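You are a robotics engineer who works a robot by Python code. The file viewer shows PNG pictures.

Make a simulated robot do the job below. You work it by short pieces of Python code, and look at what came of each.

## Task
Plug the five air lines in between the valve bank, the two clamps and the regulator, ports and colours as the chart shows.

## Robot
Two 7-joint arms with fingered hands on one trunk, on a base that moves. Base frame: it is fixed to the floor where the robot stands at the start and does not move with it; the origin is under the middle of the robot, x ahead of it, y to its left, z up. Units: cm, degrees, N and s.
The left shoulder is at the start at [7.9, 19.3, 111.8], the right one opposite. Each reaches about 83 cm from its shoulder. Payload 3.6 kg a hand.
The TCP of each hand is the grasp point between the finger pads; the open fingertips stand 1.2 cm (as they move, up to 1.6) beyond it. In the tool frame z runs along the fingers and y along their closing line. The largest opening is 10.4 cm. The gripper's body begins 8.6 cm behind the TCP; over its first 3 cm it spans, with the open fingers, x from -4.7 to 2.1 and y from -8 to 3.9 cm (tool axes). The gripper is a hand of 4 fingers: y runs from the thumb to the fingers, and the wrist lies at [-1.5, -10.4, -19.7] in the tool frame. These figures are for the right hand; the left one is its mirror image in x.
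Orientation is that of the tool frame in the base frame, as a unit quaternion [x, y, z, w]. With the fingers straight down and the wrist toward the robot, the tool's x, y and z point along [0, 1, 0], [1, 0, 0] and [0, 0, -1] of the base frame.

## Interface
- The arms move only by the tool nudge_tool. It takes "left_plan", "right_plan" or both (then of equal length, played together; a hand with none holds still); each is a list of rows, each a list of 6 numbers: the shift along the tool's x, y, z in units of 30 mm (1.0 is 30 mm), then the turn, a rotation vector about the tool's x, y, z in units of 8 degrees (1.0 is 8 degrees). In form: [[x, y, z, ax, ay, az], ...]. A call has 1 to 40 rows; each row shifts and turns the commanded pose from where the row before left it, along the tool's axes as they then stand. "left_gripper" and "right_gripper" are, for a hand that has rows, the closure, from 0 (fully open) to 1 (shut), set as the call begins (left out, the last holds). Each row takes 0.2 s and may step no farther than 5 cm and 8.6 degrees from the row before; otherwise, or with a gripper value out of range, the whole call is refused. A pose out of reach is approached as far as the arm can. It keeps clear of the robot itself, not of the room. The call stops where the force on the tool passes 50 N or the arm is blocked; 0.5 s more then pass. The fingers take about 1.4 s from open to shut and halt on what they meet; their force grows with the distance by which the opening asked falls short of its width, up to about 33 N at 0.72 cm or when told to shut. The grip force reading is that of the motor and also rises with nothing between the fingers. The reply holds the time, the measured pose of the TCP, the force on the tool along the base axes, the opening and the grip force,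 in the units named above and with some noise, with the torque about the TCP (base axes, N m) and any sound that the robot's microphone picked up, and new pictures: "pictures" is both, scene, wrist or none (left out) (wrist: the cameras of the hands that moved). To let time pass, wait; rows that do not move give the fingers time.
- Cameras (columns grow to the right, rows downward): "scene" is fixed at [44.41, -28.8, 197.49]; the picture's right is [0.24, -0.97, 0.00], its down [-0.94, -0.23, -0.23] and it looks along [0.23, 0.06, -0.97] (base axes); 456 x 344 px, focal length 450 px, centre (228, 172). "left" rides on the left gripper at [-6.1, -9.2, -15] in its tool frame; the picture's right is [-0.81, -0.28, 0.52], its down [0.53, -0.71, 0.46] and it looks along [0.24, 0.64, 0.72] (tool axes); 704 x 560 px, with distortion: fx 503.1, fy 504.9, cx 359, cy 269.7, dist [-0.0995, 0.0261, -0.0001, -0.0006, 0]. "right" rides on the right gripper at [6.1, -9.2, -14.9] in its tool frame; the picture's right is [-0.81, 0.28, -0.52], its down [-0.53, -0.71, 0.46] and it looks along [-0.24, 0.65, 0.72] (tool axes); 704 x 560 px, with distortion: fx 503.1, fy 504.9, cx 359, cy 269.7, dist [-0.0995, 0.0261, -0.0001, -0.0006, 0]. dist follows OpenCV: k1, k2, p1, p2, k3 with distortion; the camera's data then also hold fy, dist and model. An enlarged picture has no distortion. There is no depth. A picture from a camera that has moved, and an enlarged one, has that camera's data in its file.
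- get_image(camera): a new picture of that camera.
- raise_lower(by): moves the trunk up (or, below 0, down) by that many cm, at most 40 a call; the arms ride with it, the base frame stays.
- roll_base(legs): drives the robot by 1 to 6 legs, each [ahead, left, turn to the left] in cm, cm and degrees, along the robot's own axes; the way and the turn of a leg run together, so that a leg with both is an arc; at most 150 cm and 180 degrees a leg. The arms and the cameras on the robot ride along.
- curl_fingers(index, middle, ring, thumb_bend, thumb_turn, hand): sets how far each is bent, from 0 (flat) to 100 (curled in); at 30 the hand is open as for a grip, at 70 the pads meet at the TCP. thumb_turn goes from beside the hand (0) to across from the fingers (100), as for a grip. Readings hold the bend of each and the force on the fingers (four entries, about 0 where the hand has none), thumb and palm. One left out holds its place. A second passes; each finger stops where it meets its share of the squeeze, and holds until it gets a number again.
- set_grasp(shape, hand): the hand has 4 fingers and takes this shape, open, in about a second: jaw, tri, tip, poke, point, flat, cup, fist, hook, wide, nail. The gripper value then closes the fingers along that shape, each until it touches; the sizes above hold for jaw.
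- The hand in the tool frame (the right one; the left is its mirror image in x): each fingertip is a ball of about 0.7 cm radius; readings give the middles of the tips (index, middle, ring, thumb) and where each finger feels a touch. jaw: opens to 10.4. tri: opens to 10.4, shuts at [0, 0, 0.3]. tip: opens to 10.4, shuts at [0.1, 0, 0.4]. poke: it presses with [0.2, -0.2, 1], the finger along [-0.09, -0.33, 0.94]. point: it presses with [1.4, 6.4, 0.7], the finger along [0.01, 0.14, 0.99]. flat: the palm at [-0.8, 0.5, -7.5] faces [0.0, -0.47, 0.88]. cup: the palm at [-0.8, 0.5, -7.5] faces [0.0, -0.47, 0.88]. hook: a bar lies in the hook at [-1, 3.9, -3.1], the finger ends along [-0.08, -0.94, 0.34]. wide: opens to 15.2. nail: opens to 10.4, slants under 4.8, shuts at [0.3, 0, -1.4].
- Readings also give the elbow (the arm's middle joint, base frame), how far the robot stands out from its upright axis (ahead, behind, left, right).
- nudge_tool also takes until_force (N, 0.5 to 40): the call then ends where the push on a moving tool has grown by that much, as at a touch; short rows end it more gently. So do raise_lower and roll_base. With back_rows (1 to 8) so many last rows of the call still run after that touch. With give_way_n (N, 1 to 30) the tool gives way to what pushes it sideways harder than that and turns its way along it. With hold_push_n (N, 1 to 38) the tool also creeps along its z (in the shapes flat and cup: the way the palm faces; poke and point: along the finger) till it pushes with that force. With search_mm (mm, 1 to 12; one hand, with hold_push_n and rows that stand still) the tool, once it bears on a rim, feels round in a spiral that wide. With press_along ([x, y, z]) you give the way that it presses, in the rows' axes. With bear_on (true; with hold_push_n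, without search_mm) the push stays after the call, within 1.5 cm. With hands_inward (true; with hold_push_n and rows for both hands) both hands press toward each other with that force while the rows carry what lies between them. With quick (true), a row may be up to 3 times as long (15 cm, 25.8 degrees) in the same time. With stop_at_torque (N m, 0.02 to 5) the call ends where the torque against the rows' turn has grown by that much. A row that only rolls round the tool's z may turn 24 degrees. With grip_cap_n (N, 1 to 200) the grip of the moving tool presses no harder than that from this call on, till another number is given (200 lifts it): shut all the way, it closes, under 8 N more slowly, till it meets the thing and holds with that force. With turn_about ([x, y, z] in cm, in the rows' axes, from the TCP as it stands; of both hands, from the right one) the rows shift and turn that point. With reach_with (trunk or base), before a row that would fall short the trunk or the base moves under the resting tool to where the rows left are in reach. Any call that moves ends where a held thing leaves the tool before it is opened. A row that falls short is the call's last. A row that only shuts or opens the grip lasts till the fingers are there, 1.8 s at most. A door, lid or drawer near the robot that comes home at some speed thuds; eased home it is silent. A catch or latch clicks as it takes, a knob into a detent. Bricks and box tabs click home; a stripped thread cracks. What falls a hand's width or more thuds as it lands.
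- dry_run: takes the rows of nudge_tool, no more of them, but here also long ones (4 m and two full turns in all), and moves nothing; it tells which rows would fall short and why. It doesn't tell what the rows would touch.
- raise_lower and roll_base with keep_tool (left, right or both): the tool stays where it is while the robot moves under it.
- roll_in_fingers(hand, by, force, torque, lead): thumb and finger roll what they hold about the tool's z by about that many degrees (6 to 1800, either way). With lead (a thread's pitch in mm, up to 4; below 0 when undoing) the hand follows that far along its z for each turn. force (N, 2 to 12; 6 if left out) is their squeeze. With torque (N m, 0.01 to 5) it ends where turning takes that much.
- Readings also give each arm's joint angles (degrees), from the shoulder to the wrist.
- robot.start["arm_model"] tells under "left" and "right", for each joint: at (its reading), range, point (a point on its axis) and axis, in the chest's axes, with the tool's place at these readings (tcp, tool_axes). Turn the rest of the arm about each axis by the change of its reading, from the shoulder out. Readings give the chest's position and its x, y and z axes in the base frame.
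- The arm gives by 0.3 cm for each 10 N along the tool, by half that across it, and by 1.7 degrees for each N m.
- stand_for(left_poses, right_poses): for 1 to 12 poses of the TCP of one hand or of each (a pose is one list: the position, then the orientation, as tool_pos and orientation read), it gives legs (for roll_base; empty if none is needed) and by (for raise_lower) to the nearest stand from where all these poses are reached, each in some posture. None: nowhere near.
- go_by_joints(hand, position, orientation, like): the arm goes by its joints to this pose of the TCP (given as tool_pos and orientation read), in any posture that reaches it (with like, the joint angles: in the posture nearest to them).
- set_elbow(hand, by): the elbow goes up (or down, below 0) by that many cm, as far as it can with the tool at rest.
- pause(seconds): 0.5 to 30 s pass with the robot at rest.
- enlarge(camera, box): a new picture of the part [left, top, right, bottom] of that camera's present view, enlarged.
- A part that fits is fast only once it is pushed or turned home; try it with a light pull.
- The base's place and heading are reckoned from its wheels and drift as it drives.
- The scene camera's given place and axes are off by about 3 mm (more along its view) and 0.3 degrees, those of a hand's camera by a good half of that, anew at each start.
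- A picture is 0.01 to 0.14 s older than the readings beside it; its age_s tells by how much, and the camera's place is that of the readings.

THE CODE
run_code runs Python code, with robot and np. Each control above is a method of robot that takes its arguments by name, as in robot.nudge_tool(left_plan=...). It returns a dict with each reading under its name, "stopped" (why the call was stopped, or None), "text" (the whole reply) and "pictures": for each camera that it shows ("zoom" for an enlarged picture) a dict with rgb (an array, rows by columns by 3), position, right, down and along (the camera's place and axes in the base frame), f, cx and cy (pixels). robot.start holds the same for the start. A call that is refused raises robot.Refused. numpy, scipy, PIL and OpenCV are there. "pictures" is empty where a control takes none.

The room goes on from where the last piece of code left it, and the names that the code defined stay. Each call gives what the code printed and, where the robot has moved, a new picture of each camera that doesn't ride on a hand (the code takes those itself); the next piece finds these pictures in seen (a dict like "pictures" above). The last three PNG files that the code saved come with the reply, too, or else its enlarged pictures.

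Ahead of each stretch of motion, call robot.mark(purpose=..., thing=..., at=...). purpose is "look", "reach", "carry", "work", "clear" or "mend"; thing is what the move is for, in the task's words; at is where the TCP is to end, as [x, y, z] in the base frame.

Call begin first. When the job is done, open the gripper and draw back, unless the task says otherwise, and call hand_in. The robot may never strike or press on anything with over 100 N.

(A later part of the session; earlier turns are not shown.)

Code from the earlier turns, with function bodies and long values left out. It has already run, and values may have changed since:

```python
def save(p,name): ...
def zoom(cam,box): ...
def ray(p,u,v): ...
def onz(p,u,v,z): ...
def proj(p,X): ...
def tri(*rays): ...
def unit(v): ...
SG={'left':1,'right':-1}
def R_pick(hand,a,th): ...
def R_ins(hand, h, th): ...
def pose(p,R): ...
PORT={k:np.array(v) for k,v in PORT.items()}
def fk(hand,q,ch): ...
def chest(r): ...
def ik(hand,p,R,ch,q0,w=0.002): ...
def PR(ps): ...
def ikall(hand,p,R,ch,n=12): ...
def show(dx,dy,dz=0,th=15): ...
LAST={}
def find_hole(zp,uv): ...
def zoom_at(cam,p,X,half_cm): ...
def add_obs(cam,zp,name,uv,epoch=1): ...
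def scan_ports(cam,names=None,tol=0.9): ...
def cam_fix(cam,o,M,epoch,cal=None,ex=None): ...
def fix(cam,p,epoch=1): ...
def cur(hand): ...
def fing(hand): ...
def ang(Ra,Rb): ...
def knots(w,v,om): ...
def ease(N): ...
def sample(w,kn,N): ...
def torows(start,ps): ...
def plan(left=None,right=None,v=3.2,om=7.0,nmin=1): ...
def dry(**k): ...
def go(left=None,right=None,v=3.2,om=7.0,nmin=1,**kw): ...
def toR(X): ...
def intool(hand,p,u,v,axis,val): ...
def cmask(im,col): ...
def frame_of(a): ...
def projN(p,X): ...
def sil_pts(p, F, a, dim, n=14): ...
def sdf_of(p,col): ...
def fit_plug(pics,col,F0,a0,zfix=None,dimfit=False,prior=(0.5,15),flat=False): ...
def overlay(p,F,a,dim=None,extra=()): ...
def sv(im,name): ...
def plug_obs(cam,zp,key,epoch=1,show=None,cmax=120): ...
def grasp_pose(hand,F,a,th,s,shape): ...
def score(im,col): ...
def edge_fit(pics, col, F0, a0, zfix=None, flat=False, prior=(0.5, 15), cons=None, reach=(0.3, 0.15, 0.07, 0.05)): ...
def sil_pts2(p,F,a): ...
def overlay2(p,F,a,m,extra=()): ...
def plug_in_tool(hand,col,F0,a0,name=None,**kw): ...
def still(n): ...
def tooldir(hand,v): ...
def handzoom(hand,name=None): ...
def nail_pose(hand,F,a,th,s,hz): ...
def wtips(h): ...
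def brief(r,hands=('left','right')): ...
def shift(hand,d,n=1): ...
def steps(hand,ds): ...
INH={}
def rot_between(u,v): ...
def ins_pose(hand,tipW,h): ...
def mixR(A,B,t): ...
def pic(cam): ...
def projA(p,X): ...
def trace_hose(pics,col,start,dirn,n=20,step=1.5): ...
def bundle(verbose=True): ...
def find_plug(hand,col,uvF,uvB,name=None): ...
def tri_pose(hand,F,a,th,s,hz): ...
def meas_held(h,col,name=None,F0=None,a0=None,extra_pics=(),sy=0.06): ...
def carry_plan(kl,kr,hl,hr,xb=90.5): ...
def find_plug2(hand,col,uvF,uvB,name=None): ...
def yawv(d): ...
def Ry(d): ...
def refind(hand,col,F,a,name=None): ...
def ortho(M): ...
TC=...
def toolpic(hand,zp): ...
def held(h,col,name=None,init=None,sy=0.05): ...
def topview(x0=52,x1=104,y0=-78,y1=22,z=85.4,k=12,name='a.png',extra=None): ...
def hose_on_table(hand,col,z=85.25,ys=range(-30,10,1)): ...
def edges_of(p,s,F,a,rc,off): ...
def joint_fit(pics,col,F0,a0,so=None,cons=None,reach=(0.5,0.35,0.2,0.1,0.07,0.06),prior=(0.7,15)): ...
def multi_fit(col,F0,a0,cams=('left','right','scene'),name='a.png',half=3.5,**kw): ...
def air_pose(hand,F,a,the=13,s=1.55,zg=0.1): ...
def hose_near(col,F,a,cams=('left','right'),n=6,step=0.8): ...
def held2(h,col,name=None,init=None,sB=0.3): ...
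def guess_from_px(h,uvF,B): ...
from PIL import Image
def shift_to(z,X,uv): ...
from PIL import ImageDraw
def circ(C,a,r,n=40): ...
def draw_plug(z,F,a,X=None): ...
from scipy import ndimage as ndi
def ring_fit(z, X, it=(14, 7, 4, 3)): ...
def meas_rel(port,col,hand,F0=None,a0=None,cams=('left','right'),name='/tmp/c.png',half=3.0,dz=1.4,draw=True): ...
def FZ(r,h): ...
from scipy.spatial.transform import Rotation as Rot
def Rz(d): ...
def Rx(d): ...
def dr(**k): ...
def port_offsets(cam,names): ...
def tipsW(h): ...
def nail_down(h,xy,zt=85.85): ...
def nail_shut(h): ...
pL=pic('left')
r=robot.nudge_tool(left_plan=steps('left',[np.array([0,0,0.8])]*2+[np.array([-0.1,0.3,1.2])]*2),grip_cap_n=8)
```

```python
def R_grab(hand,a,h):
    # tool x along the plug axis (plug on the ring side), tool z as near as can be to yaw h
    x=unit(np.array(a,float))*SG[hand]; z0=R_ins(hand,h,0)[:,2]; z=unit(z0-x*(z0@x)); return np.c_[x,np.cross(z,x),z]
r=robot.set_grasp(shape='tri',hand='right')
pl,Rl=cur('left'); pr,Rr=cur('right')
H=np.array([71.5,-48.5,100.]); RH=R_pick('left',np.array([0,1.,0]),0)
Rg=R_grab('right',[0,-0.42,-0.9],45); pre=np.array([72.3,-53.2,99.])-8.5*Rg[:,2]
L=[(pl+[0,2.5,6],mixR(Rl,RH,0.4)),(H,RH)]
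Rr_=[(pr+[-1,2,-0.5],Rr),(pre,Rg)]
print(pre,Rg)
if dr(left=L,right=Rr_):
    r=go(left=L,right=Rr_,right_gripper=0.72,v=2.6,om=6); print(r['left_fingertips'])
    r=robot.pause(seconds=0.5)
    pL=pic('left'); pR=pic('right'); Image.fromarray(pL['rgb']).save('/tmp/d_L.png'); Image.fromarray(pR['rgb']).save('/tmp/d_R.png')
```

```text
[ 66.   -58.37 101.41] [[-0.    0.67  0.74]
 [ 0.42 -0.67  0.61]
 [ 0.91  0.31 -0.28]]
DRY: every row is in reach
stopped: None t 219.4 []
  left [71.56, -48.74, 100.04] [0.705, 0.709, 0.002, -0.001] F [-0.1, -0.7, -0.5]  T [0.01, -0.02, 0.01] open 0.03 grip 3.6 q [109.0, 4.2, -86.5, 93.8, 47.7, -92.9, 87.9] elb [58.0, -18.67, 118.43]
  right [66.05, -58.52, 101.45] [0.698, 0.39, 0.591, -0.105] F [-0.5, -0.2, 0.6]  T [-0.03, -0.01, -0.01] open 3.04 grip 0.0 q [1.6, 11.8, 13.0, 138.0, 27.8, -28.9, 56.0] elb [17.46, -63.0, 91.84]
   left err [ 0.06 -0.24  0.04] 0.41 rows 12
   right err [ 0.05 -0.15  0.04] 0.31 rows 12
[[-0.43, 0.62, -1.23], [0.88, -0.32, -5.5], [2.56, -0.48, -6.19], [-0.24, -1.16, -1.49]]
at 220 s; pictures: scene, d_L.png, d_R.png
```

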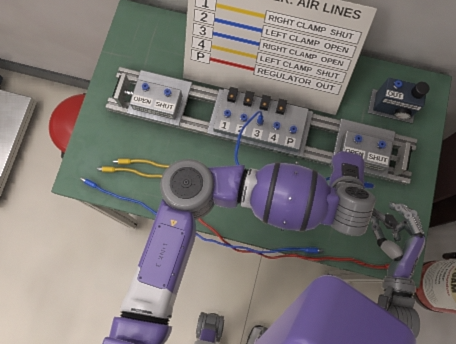

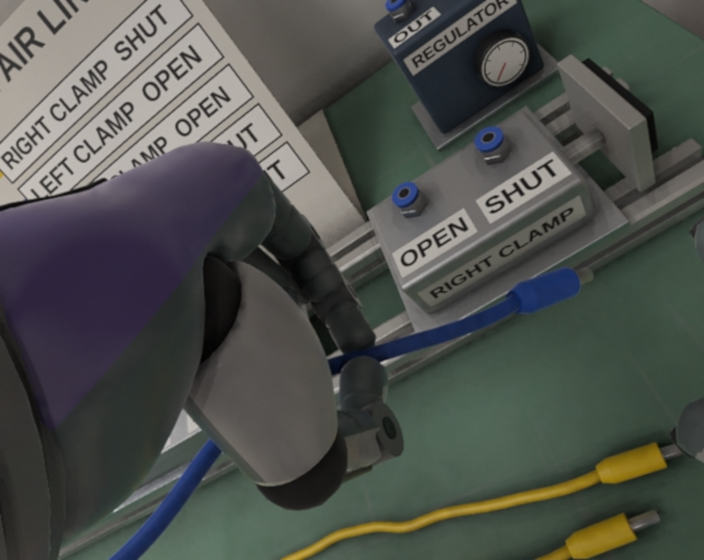

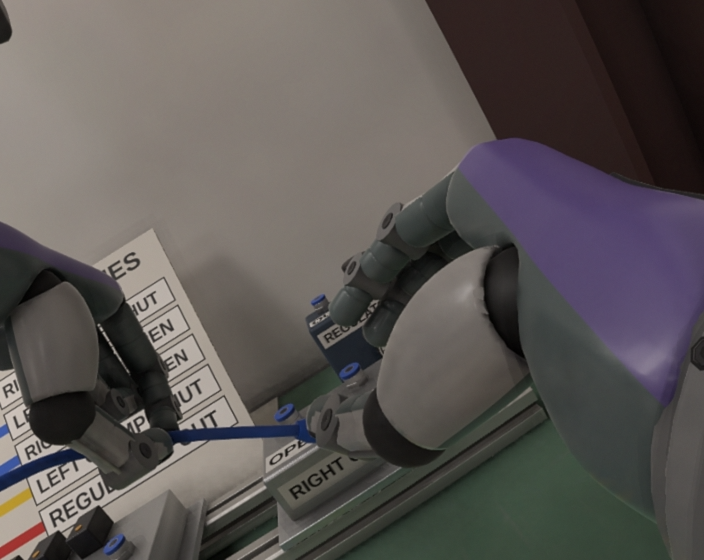

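```python
B,e=tri(ray(pL,513,300),ray(pR,303,431)); print('cone back',B,e)
Pp,e=tri(ray(pL,372,352),ray(pR,174,436)); print('near pinch',Pp,e); print(tipsW('left'))
zL=zoom_at('left',pL,B,5); zR=zoom_at('right',pR,B+[0,2,1],5)
W=Image.new('RGB',(1408,563)); W.paste(Image.fromarray(zL['rgb']),(0,0)); W.paste(Image.fromarray(zR['rgb']),(704,0)); W.save('/tmp/c.png')
pS=pic('scene'); zS=zoom_at('scene',pS,B,7); Image.fromarray(zS['rgb']).save('/tmp/d_S.png')
```

```text
cone back [ 72.48 -54.34  97.27] [0.061, 0.061]
near pinch [ 71.31 -49.54 101.11] [0.02, 0.02]
[array([ 72.18, -49.17, 101.27]), array([ 71.23, -47.89, 105.54]), array([ 71.06, -46.21, 106.24]), array([ 70.4 , -48.99, 101.53])]
at 220 s; pictures: c.png, d_S.png
```

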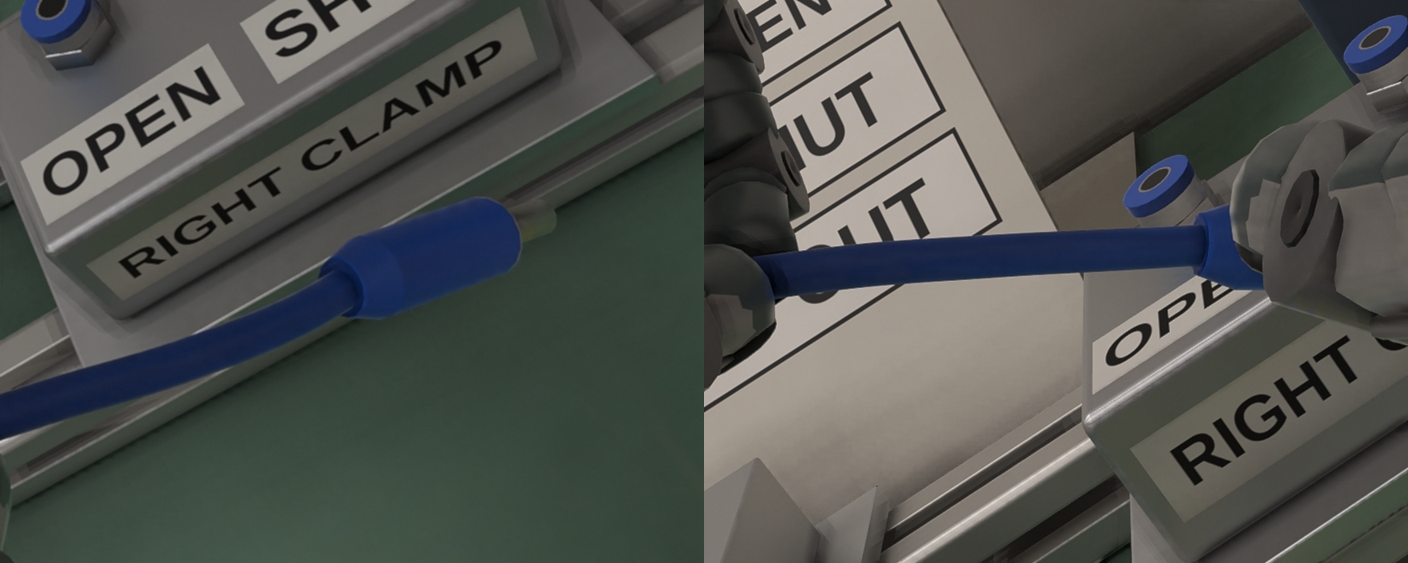

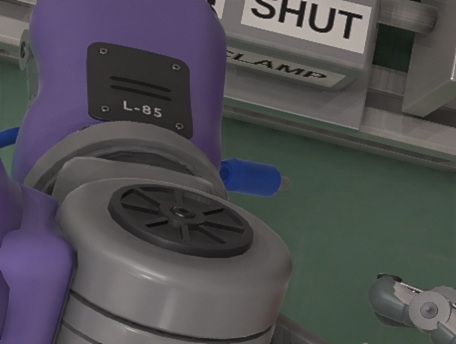

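```python
def show(zs,F,a,name='/tmp/c.png',X=None,pts=None):
    ims=[]
    for z in zs:
        im=draw_plug(z,F,a,X); d=ImageDraw.Draw(im)
        if pts is not None:
            for q in pts:
                u,v=proj(z,q); d.ellipse([u-3,v-3,u+3,v+3],outline=(255,128,255))
        ims.append(im)
    W=Image.new('RGB',(sum(i.size[0] for i in ims),max(i.size[1] for i in ims))); x=0
    for i in ims: W.paste(i,(x,0)); x+=i.size[0]
    W.save(name)
a0=unit(np.array([0.25,-0.65,-0.72])); F0=B+3.24*a0
zL=zoom_at('left',pL,B+a0,4); zR=zoom_at('right',pR,B,4); zS=zoom_at('scene',pS,B+a0,5)
out=joint_fit([zL,zR,zS],'B',F0,a0,so=[0.05,0.05,0.3]); F,a=out[0],unit(out[1]); print(F,a,'B',F-3.24*a,out[4],out[5])
show(out[3],F,a)
```

```text
[ 73.   -56.53  95.34] [ 0.23 -0.7  -0.68] B [ 72.26 -54.27  97.54] [[-0.02  0.15]
 [ 0.04 -0.15]
 [-0.55 -0.07]] 48.1
at 220 s; pictures: c.png
```

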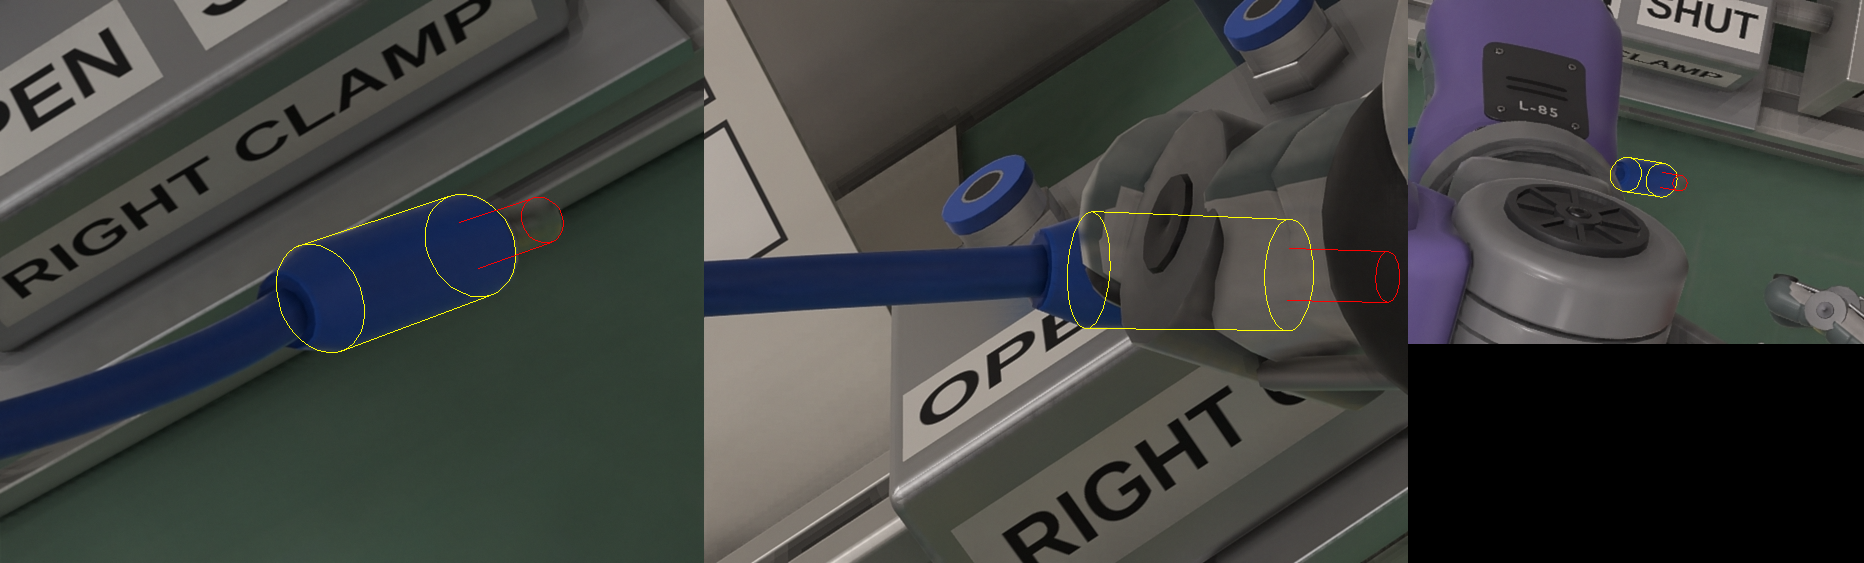

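```python
def R_grab(hand,a,h,th=0):
    x=unit(np.array(a,float))*SG[hand]; z0=R_ins(hand,h,th)[:,2]; z=unit(z0-x*(z0@x)); return np.c_[x,np.cross(z,x),z]
hp=hose_near('B',F,a); print(hp)
```

```text
[[ 72.35 -54.23  97.47]
 [ 72.06 -53.66  97.96]
 [ 71.8  -53.12  98.48]
 [ 71.58 -52.56  99.02]
 [ 71.44 -51.95  99.51]
 [ 71.38 -51.28  99.95]
 [ 71.38 -50.6  100.36]]
at 220 s; pictures: b.png
```

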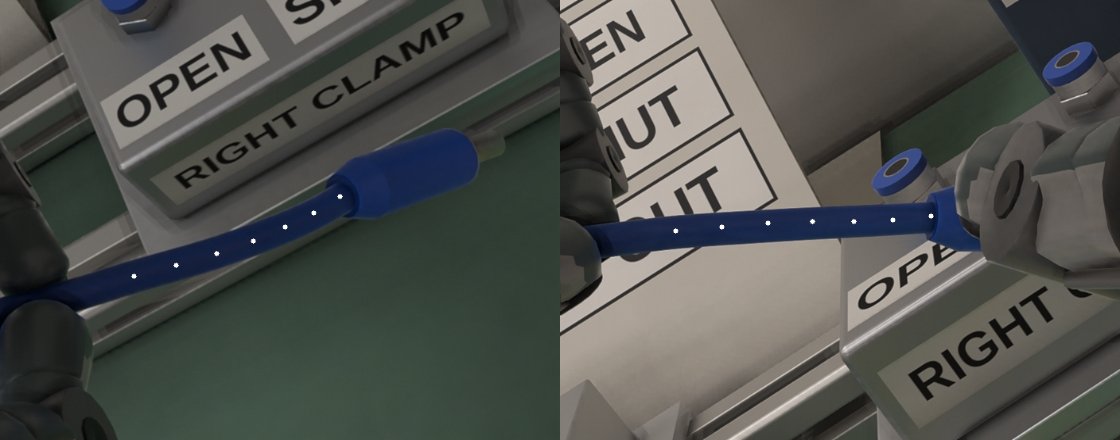

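```python
def grab_pose(hand,hp,h,th,s=4.7,zt=0.33,yt=-0.4,R=None):
    ss=3.24+0.8*np.arange(len(hp)); G=np.array([np.interp(s,ss,hp[:,i]) for i in range(3)])
    d=unit(hp[0]+hp[1]-hp[2]-hp[3])
    if R is None: R=R_grab(hand,d,h,th)
    return G-R@np.array([0,yt,zt]),R
pg,Rg=grab_pose('right',hp,45,12); print(pg,Rg)
pr,Rr=cur('right')
Rr_=[(pg-3.5*Rg[:,2],Rg),(pg-0.7*Rg[:,2],Rg)]
robot.mark(purpose='reach',thing='blue air line, hose just behind its free plug',at=list(map(float,pg)))
if dr(right=Rr_):
    r=go(right=Rr_,v=2.0,om=6,right_gripper=0.75)
    hp=hose_near('B',F,a); p,R=cur('right'); print((hp-p)@R)
```

```text
[ 71.84 -53.57  98.77] [[-0.32  0.59  0.74]
 [ 0.69 -0.38  0.61]
 [ 0.65  0.71 -0.29]]
DRY: every row is in reach
stopped: None t 222.4 []
  right [71.34, -53.8, 98.99] [0.581, 0.554, 0.595, 0.04] F [-0.5, 0.1, 0.1]  T [0.0, -0.01, 0.02] open 2.66 grip 0.0 q [11.5, 25.6, -4.2, 119.1, 24.2, -0.8, 41.5] elb [22.88, -69.62, 93.09]
   right err [0.02 0.2  0.02] 0.16 rows 10
[[-1.54 -0.29  0.84]
 [-0.74 -0.34  0.82]
 [ 0.06 -0.36  0.83]
 [ 0.85 -0.32  0.89]
 [ 1.64 -0.31  1.04]
 [ 2.41 -0.28  1.27]
 [ 3.16 -0.22  1.53]]
at 222 s; pictures: scene, b.png
```

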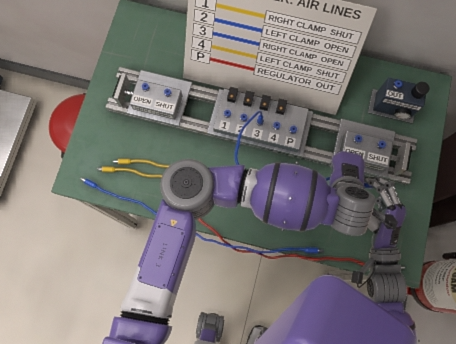

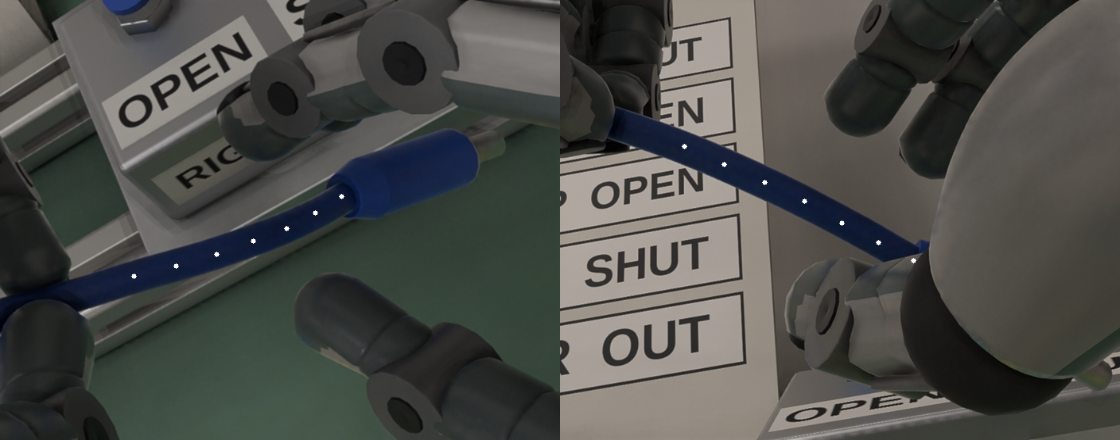

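```python
print(TC)
def tool_from_cam(h):
    p=pic(h); T=TC[h]
    return p,T
pL=pic('left'); pR=pic('right')
p,R=cur('right')
print('cam in tool',R.T@(np.array(pR['position'])-p), R.T@np.array(pR['right']),R.T@np.array(pR['down']),R.T@np.array(pR['along']))
zL=zoom_at('left',pL,p,3.2)
im=Image.fromarray(zL['rgb']); d=ImageDraw.Draw(im)
for t in tipsW('right'):
    u,v=proj(zL,t); rr=0.7*zL['f']/((t-np.array(zL['position']))@np.array(zL['along'])); d.ellipse([u-rr,v-rr,u+rr,v+rr],outline=(255,255,0))
im.save('/tmp/c.png'); print(LAST['right_fingertips'])
```

```text
{'left': (array([ -6.08,  -9.18, -14.96]), array([[-0.81,  0.53,  0.24],
       [-0.28, -0.71,  0.64],
       [ 0.52,  0.45,  0.72]])), 'right': (array([  6.1 ,  -9.18, -14.93]), array([[-0.81, -0.53, -0.24],
       [ 0.28, -0.71,  0.65],
       [-0.52,  0.46,  0.72]]))}
cam in tool [  6.03  -9.47 -15.1 ] [-0.81  0.28 -0.51] [-0.53 -0.71  0.46] [-0.24  0.64  0.73]
[[0.79, 2.06, 0.39], [-0.91, 2.02, 0.24], [-2.45, -0.7, -5.55], [0.02, -2.0, 0.29]]
at 222 s; pictures: c.png
```

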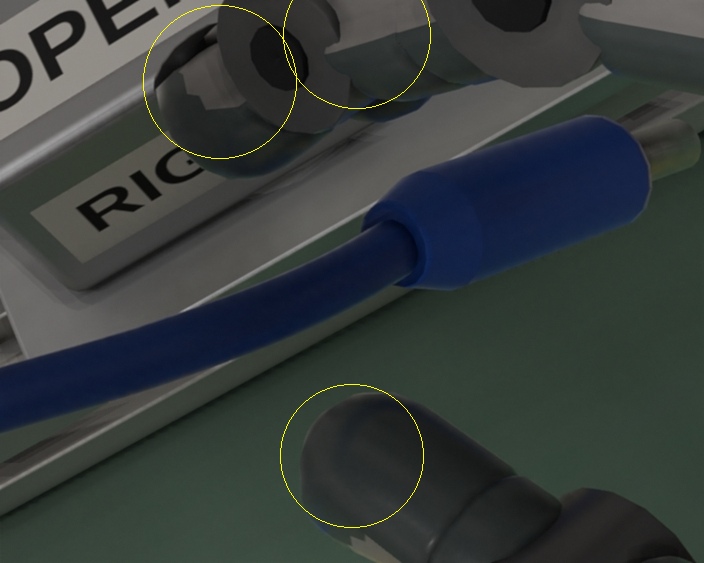

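```python
def curc(h,n=3):
    ps=[];Rs=[]
    for i in range(n):
        q=pic(h); M=np.c_[q['right'],q['down'],q['along']]; U,_,Vt=np.linalg.svd(M@TC[h][1].T); Rr=U@Vt
        Rs.append(Rr); ps.append(np.array(q['position'])-Rr@TC[h][0])
    U,_,Vt=np.linalg.svd(np.mean(Rs,0)); return np.mean(ps,0),U@Vt
p,R=curc('right'); print(p,cur('right')[0],(hp-p)@R)
loc=(hp-p)@R; G=np.array([np.interp(4.7,3.24+0.8*np.arange(len(hp)),loc[:,i]) for i in range(3)]); d=G-np.array([0,-0.3,0.33]); print(d)
if np.linalg.norm(d)<1.2:
    r=robot.nudge_tool(right_plan=[list(d/3)+[0,0,0]]); 
    r=robot.nudge_tool(right_plan=still(1),right_gripper=1.0,grip_cap_n=8); brief(r); print(r['right_fingertips'])
    pL=pic('left'); pR=pic('right'); p,R=curc('right')
    zL=zoom_at('left',pL,p-1.5*R[:,0],4.5); zR=zoom_at('right',pR,p-2*R[:,0],5)
    W=Image.new('RGB',(1408,563)); W.paste(Image.fromarray(zL['rgb']),(0,0)); W.paste(Image.fromarray(zR['rgb']),(704,0)); W.save('/tmp/c.png')
```

```text
[ 71.06 -53.75  98.8 ] [ 71.34 -53.8   98.99] [[-1.55  0.03  0.96]
 [-0.75 -0.02  0.94]
 [ 0.05 -0.03  0.95]
 [ 0.85  0.01  1.02]
 [ 1.63  0.01  1.17]
 [ 2.4   0.05  1.41]
 [ 3.15  0.1   1.67]]
[-0.09  0.27  0.62]
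stopped: None t 224.8 []
  left [71.64, -48.59, 100.04] [0.704, 0.71, 0.001, -0.001] F [-0.7, 2.2, 0.2] [-0.26, 0.53, 0.22] T [-0.04, 0.0, 0.05] open 0.04 grip 3.7 q [109.0, 4.3, -86.5, 94.0, 47.7, -93.0, 87.9] elb [58.17, -18.37, 118.52]
  right [72.01, -53.78, 98.72] [0.581, 0.554, 0.595, 0.04] F [-0.2, -1.9, -0.5] [-0.04, -0.65, 0.05] T [0.02, 0.04, 0.03] open 0.0 grip 3.9 q [12.9, 25.3, -4.8, 117.9, 24.1, -1.0, 41.4] elb [23.61, -69.05, 92.62]
[[1.02, 0.57, 0.42], [-0.81, 0.72, 0.44], [-2.54, -0.67, -5.94], [0.04, -1.22, 0.47]]
at 225 s; pictures: scene, c.png
```

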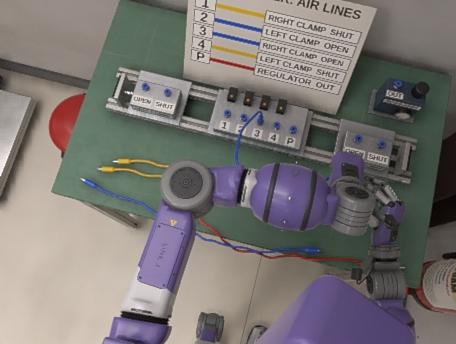

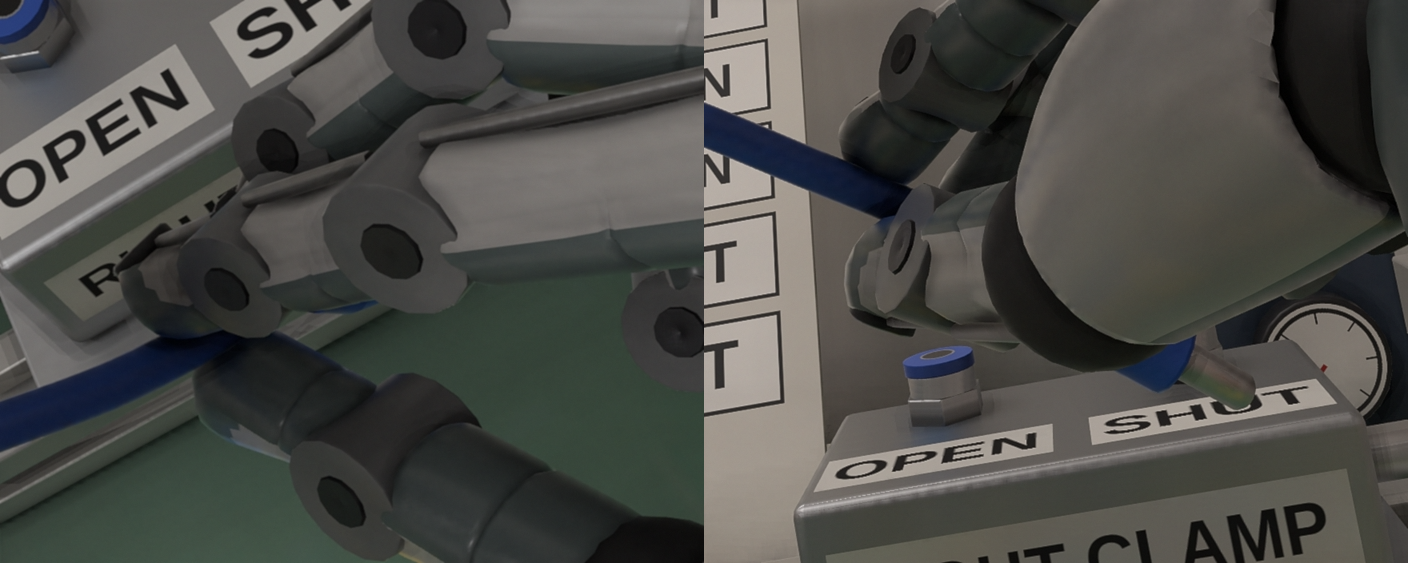

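```python
robot.mark(purpose='clear',thing='blue air line, left hand lets go',at=[71.5,-46,104.5])
r=robot.nudge_tool(left_plan=still(3)+steps('left',[np.array([0,0.6,2.0]),np.array([0,1.8,2.4])]),left_gripper=0.72); brief(r); print(r['right_fingertips'])
pL=pic('left'); pR=pic('right'); p,R=curc('right')
zL=zoom_at('left',pL,p-2.5*R[:,0],5); zR=zoom_at('right',pR,p-3*R[:,0],5)
F0=p+R@np.array([-4.7,-0.3,0.4]); a0=R@np.array([-1,0,0.])
show([zL,zR],F0,a0)
```

```text
stopped: None t 227.0 []
  left [71.44, -46.29, 104.42] [0.706, 0.709, 0.001, -0.001] F [0.2, 1.1, -0.6]  T [-0.02, 0.02, -0.02] open 2.88 grip 0.0 q [112.2, 8.2, -82.1, 98.3, 51.6, -96.7, 85.6] elb [58.25, -16.09, 120.5]
  right [72.01, -53.75, 98.72] [0.581, 0.554, 0.595, 0.04] F [0.1, 0.5, -0.1]  T [0.02, 0.02, 0.02] open 0.0 grip 3.4 q [13.0, 25.3, -4.8, 117.9, 24.1, -1.0, 41.4] elb [23.61, -69.05, 92.62]
[[1.02, 0.57, 0.42], [-0.8, 0.83, 0.51], [-2.54, -0.57, -6.17], [0.1, -1.09, 0.46]]
at 227 s; pictures: scene, c.png
```

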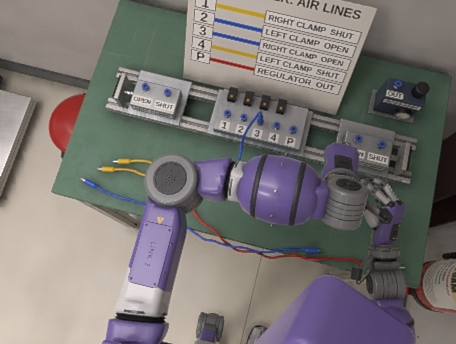

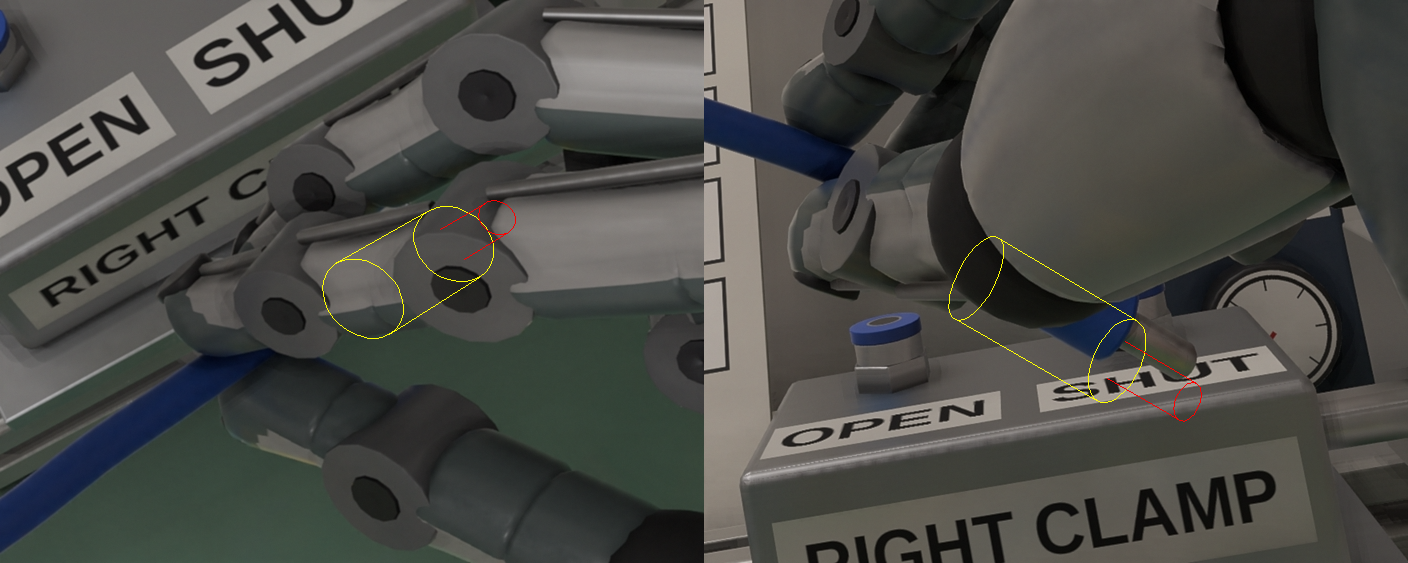

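```python
r=robot.nudge_tool(right_plan=still(1),right_gripper=1.0,grip_cap_n=10); brief(r,('right',)); print(r['right_fingertips'],r['right_bend'],r['right_finger forces'])
pL=pic('left'); pR=pic('right'); p,R=curc('right')
zL=zoom_at('left',pL,p-2.5*R[:,0],5); zR=zoom_at('right',pR,p-3*R[:,0],5)
show([zL,zR],F0,a0)
```

```text
stopped: None t 227.8 []
  right [72.01, -53.75, 98.74] [0.581, 0.554, 0.595, 0.04] F [-0.6, -0.8, 0.2] [-0.06, -0.04, -0.08] T [-0.02, -0.01, 0.06] open 0.0 grip 4.4 q [13.0, 25.3, -4.8, 117.9, 24.1, -1.0, 41.4] elb [23.61, -69.05, 92.62]
[[0.89, 0.49, 0.46], [-0.8, 0.83, 0.51], [-2.54, -0.51, -6.32], [0.1, -1.09, 0.46]] [67.0, 68.0, 100.0, 70.0, 100.0] [0.0, 1.0, 0.1, 0.1, 0.0, 0.0]
at 228 s; pictures: scene, c.png
```

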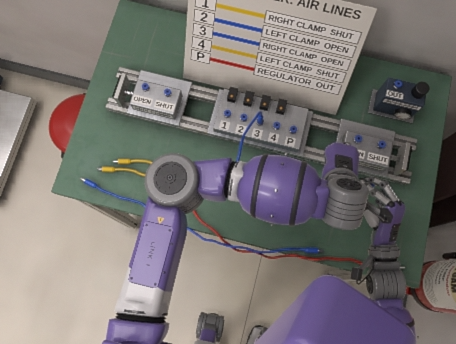

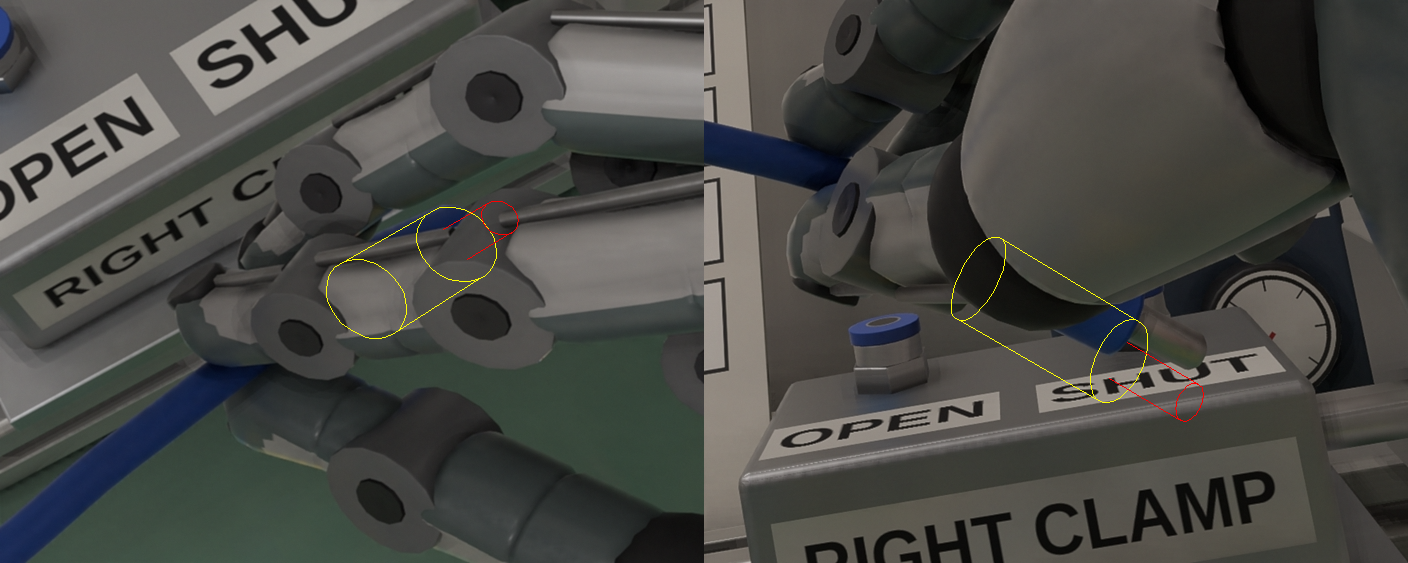

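```python
r=robot.nudge_tool(right_plan=still(1),right_gripper=1.0,grip_cap_n=18); brief(r,('right',)); print(r['right_fingertips'],r['right_bend'],r['right_finger forces'])
pL=pic('left'); pR=pic('right'); p,R=curc('right')
zL=zoom_at('left',pL,p-2.5*R[:,0],5); zR=zoom_at('right',pR,p-3*R[:,0],5)
show([zL,zR],F0,a0)
```

```text
stopped: None t 228.9 []
  right [72.01, -53.75, 98.74] [0.581, 0.554, 0.595, 0.04] F [-0.2, -0.4, 1.1] [0.04, -0.22, -0.17] T [-0.01, 0.02, 0.0] open 0.0 grip 8.8 q [13.0, 25.3, -4.8, 117.9, 24.1, -1.0, 41.4] elb [23.61, -69.05, 92.62]
[[1.11, 0.49, 0.46], [-0.77, 0.69, 0.53], [-2.55, -0.42, -6.35], [0.1, -1.09, 0.46]] [67.0, 69.0, 100.0, 70.0, 100.0] [0.0, 0.5, 0.0, 0.0, 0.1, 0.0]
at 229 s; pictures: scene, c.png
```

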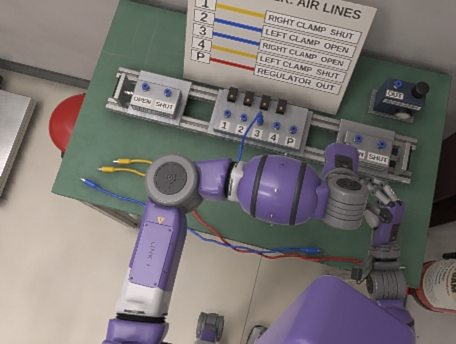

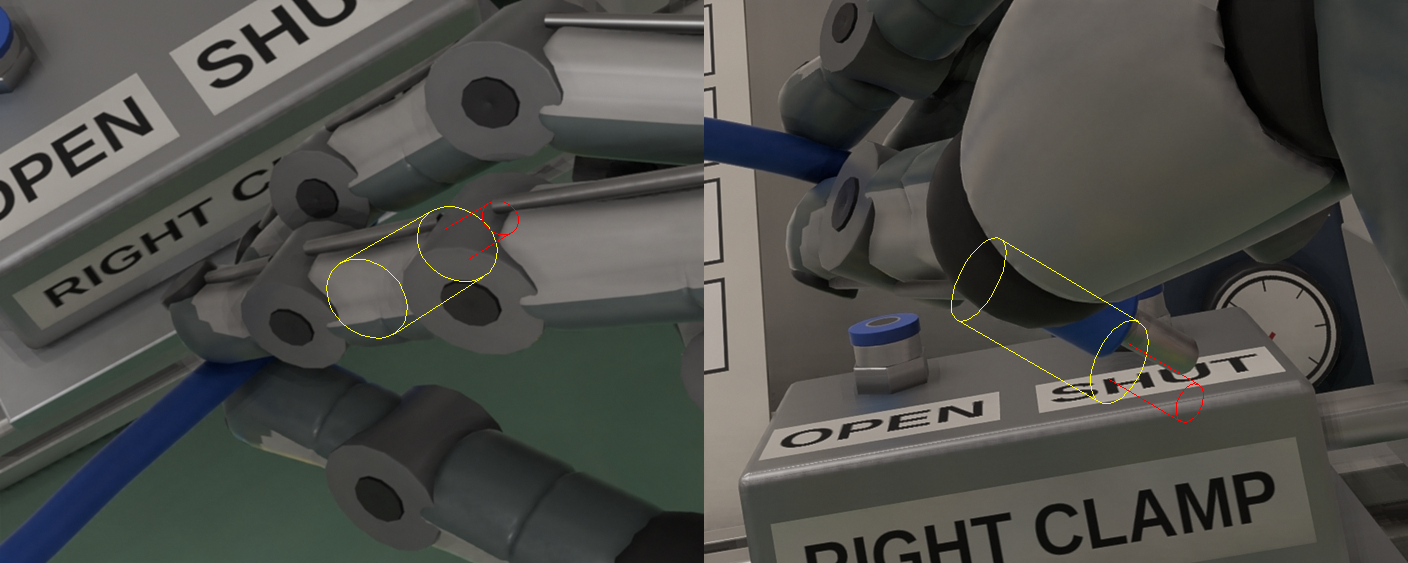

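```python
def view_pose(hand,X,az=(45,70),el=(30,43),zmin=103.5,xmax=76,p0=None,R0=None,extra=None,N=6000,seed=0):
    # a pose of the free hand whose camera sees port X from the side, near the present pose
    rng=np.random.default_rng(seed); s=SG[hand]
    if p0 is None: p0,R0=cur(hand)
    c,M=TC[hand]; ch=chest(LAST); q0=np.array(LAST[hand+'_joint angles']); C=[]
    for i in range(N):
        A=np.radians(rng.uniform(*az)); E=np.radians(rng.uniform(*el)); D=rng.uniform(26,38)
        cam=X+D*np.array([-np.cos(A)*np.cos(E),s*np.sin(A)*np.cos(E),np.sin(E)])
        u=rng.uniform(400,620); v=rng.uniform(70,260)
        if hand=='right': u=718-u
        dt=M@unit(np.array([(u-359)/503,(v-270)/505,1.])); dw=unit(X-cam)
        d0=R0@dt; ax=np.cross(d0,dw); Rm=Rot.from_rotvec(unit(ax)*np.arccos(np.clip(d0@dw,-1,1))).as_matrix()@R0
        Rm=Rot.from_rotvec(dw*np.radians(rng.uniform(-25,25))).as_matrix()@Rm
        p=cam-Rm@c
        if p[2]<zmin or p[0]>xmax or np.linalg.norm((p-X)[:2])<14: continue
        if extra is not None and not extra(p,Rm): continue
        C.append((np.linalg.norm(p-p0)+0.25*ang(R0,Rm)+0.3*D,p,Rm,np.degrees(A),np.degrees(E),D,u,v))
    C.sort(key=lambda t:t[0]); return C[:8]
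V=view_pose('left',PORT['RO'])
for v_ in V: print('%.1f'%v_[0],v_[1],Rot.from_matrix(v_[2]).as_quat(),np.round(v_[3:],0))
INH['right']=(np.array([-4.65,0.1,0.2]),unit(np.array([-1,0.08,-0.02])))
pi_,Ri=ins_pose('right',PORT['RO']+[0,0,2.6],38); print(pi_,Ri)
```

```text
33.0 [ 75.5  -34.48 104.  ] [ 0.88  0.47 -0.06  0.1 ] [ 46.  41.  38. 479. 197.]
[ 84.34 -52.15 102.51] [[ 0.03  0.61  0.79]
 [-0.08 -0.79  0.61]
 [ 1.   -0.08  0.02]]
at 229 s; pictures: none, as the robot has not moved
```

```python
V=view_pose('left',PORT['RO'],az=(48,70),el=(30,43),zmin=102.5,xmax=76,N=60000)
for v_ in V: print('%.1f'%v_[0],v_[1],Rot.from_matrix(v_[2]).as_quat(),np.round(v_[3:],0))
pv,Rv=V[0][1],V[0][2]
pr,Rr=cur('right'); pl,Rl=cur('left')
Rr_=[(np.array([76.,-54,102.2]),mixR(Rr,Ri,0.55)),(pi_,Ri)]
L=[(np.array([72.,-39,105.]),mixR(Rl,Rv,0.55)),(pv,Rv)]
dr(left=L,right=Rr_,v=2.2,om=6)
```

```text
29.6 [ 73.96 -38.63 102.61] [ 0.8   0.52 -0.25  0.16] [ 49.  43.  36. 407. 234.]
29.9 [ 73.86 -37.68 103.11] [ 0.77  0.56 -0.24  0.17] [ 48.  43.  37. 438. 237.]
30.1 [ 75.76 -36.71 102.56] [ 0.77  0.58 -0.2   0.17] [ 49.  43.  36. 486. 240.]
30.2 [ 74.3  -37.97 102.66] [ 0.82  0.5  -0.22  0.14] [ 49.  43.  36. 411. 226.]
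30.3 [ 71.94 -38.98 102.68] [ 0.7   0.6  -0.34  0.19] [ 48.  42.  37. 412. 220.]
30.4 [ 74.33 -39.4  102.6 ] [ 0.74  0.56 -0.32  0.21] [ 52.  42.  36. 404. 257.]
30.7 [ 72.29 -37.48 102.71] [ 0.76  0.56 -0.29  0.14] [ 50.  43.  37. 412. 198.]
31.0 [ 73.65 -36.48 103.39] [ 0.76  0.58 -0.25  0.16] [ 50.  43.  38. 454. 225.]
DRY: every row is in reach
at 233 s; pictures: scene
```

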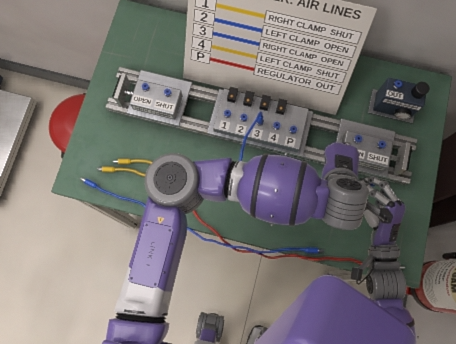

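```python
pv,Rv=V[7][1]+[0,1,0.5],V[7][2]
L=[(np.array([72.,-39,105.]),mixR(Rl,Rv,0.55)),(pv,Rv)]
robot.mark(purpose='carry',thing='blue air line, plug to right clamp OPEN',at=list(map(float,pi_)))
r=go(left=L,right=Rr_,v=2.0,om=5.5); print(r['right_fingertips'])
pL=pic('left'); pR=pic('right'); Image.fromarray(pL['rgb']).save('/tmp/d_L.png'); Image.fromarray(pR['rgb']).save('/tmp/d_R.png')
F,a=meas_rel('RO','B','right',half=3.8,dz=2.6)
```

```text
stopped: None t 236.5 []
  left [73.92, -35.3, 103.72] [0.76, 0.577, -0.254, 0.159] F [-0.2, 0.4, 0.6]  T [0.01, 0.0, -0.01] open 2.88 grip 0.1 q [94.2, 43.1, -65.9, 104.5, 76.2, -56.4, 54.0] elb [50.77, 1.67, 113.58]
  right [84.28, -51.94, 102.63] [0.67, 0.203, 0.666, -0.259] F [0.5, -0.7, 0.7]  T [-0.04, -0.02, -0.02] open 0.0 grip 8.2 q [35.2, -7.5, 5.0, 106.4, 10.1, -29.5, 76.8] elb [35.29, -52.64, 91.12]
   left err [ 0.27  0.18 -0.17] 0.35 rows 14
   right err [-0.06  0.21  0.12] 0.27 rows 14
[[1.02, 0.35, 0.45], [-0.75, 0.68, 0.56], [-2.46, -0.4, -6.49], [-0.01, -1.12, 0.53]]
left ring grow -0.6 n 58 rms 0.96 shift [ 0.09  0.18 -0.1 ]
right ring grow -1.8 n 39 rms 0.45 shift [-0.25  0.21 -0.27]
tip-hole [0.2  0.37 2.44] F-hole [0.19 0.42 3.84] axis [ 0.   -0.04 -1.  ] tilt 2.2 cost 3.0 inhand [-4.94  0.1   0.52] [-0.99  0.11 -0.04]
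at 237 s; pictures: scene, d_L.png, d_R.png, c.png
```

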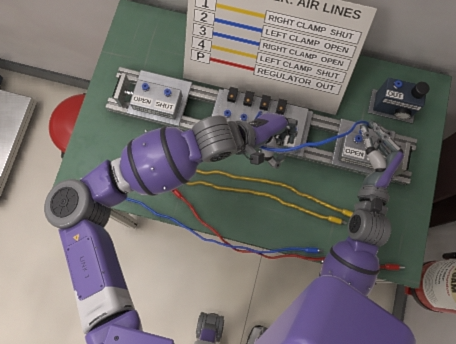

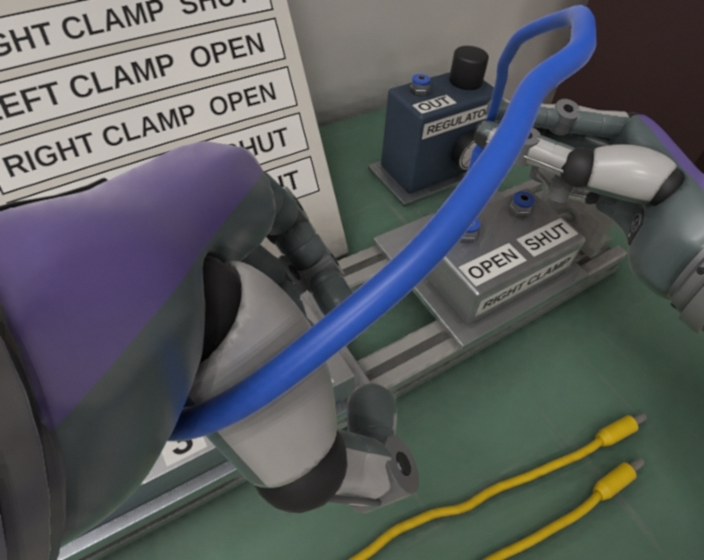

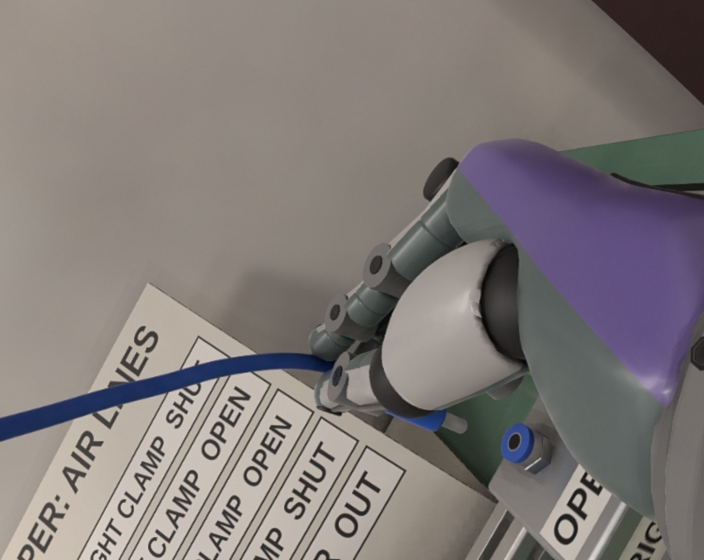

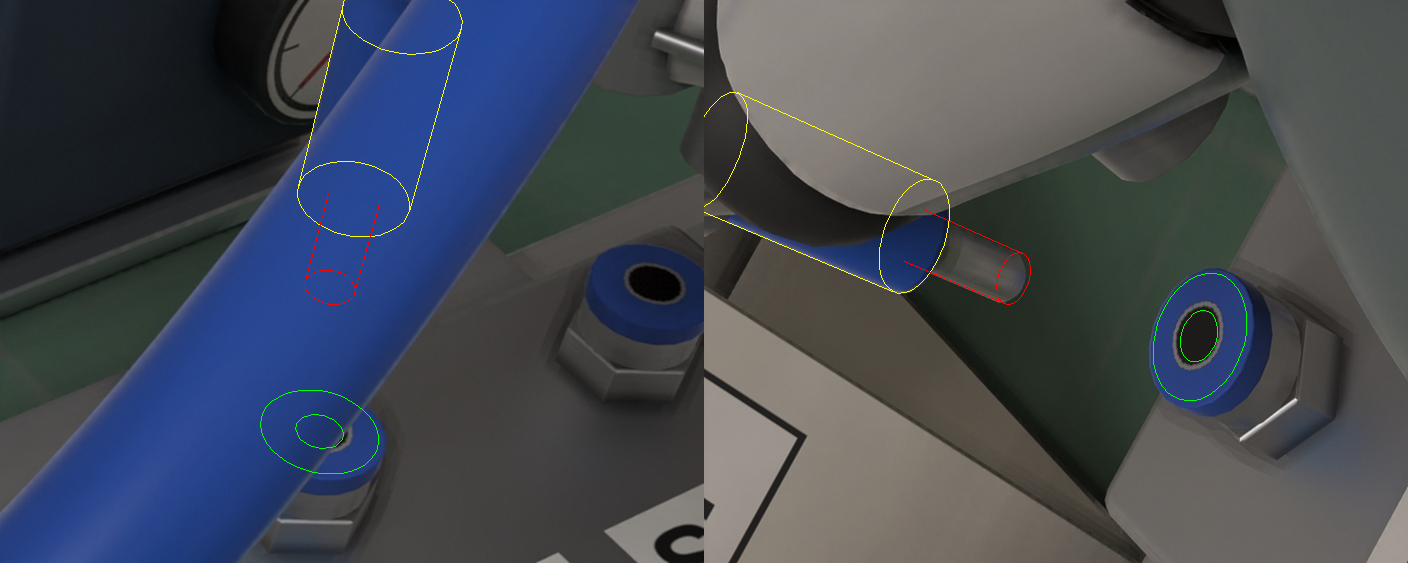

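```python
pS=pic('scene'); zS=zoom_at('scene',pS,np.array([77,-38,102.]),17); Image.fromarray(zS['rgb']).resize((1140,860),Image.BICUBIC).save('/tmp/d_S.png')
def hose_pts(pa,pts,pb,col='B'):
    # for pixels of the hose in picture pa, search along their rays for the hose in picture pb
    S=ndi.gaussian_filter(score(pb['rgb'],col).astype(float),0.7); H,W_=S.shape
    for uv in pts:
        o,d=ray(pa,*uv); t=np.arange(4,45,0.1); P=o+t[:,None]*d; Q=np.array([proj(pb,x) for x in P])
        v=ndi.map_coordinates(S,[Q[:,1],Q[:,0]],order=1,cval=0)
        pk=[i for i in range(1,len(t)-1) if v[i]>=v[i-1] and v[i]>v[i+1] and v[i]>0.4*S.max()]
        print(uv,[(np.round(P[i],1).tolist(),round(t[i],1)) for i in pk][:4])
hose_pts(pL,[(200,420),(260,385),(330,335),(400,280),(450,225),(500,160),(530,90),(578,45),(555,20),(510,50)],zS)
```

```text
(200, 420) [([70.4, -29.6, 113.2], np.float64(7.6)), ([76.8, -29.4, 100.4], np.float64(21.9)), ([81.7, -29.3, 90.5], np.float64(33.0)), ([83.3, -29.2, 87.4], np.float64(36.5))]
(260, 385) [([70.3, -30.5, 113.5], np.float64(7.4))]
(330, 335) [([70.4, -31.7, 113.8], np.float64(7.4))]
(400, 280) [([70.6, -33.1, 114.0], np.float64(7.8)), ([71.1, -33.6, 113.0], np.float64(9.0)), ([72.0, -34.4, 111.6], np.float64(10.8)), ([73.4, -35.7, 109.2], np.float64(13.9))]
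(450, 225) [([70.4, -33.7, 115.0], np.float64(7.3)), ([71.5, -35.0, 113.4], np.float64(9.6)), ([72.0, -35.5, 112.7], np.float64(10.6)), ([72.4, -36.0, 112.1], np.float64(11.5))]
(500, 160) [([70.3, -34.2, 116.1], np.float64(6.8)), ([70.8, -34.8, 115.5], np.float64(7.8)), ([71.1, -35.4, 115.0], np.float64(8.6)), ([71.4, -35.7, 114.8], np.float64(9.1))]
(530, 90) [([69.7, -33.5, 117.6], np.float64(5.2)), ([70.1, -34.1, 117.2], np.float64(6.1)), ([70.3, -34.4, 117.0], np.float64(6.5)), ([70.5, -34.6, 116.9], np.float64(6.8))]
(578, 45) [([69.5, -33.7, 118.1], np.float64(5.1)), ([70.2, -34.8, 117.5], np.float64(6.5)), ([70.4, -35.1, 117.4], np.float64(6.9)), ([70.6, -35.4, 117.2], np.float64(7.3))]
(555, 20) [([72.2, -37.1, 116.6], np.float64(9.7)), ([78.1, -45.4, 112.8], np.float64(20.6))]
(510, 50) [([80.7, -46.6, 110.2], np.float64(23.9)), ([82.1, -48.3, 109.2], np.float64(26.3))]
at 237 s; pictures: d_S.png
```

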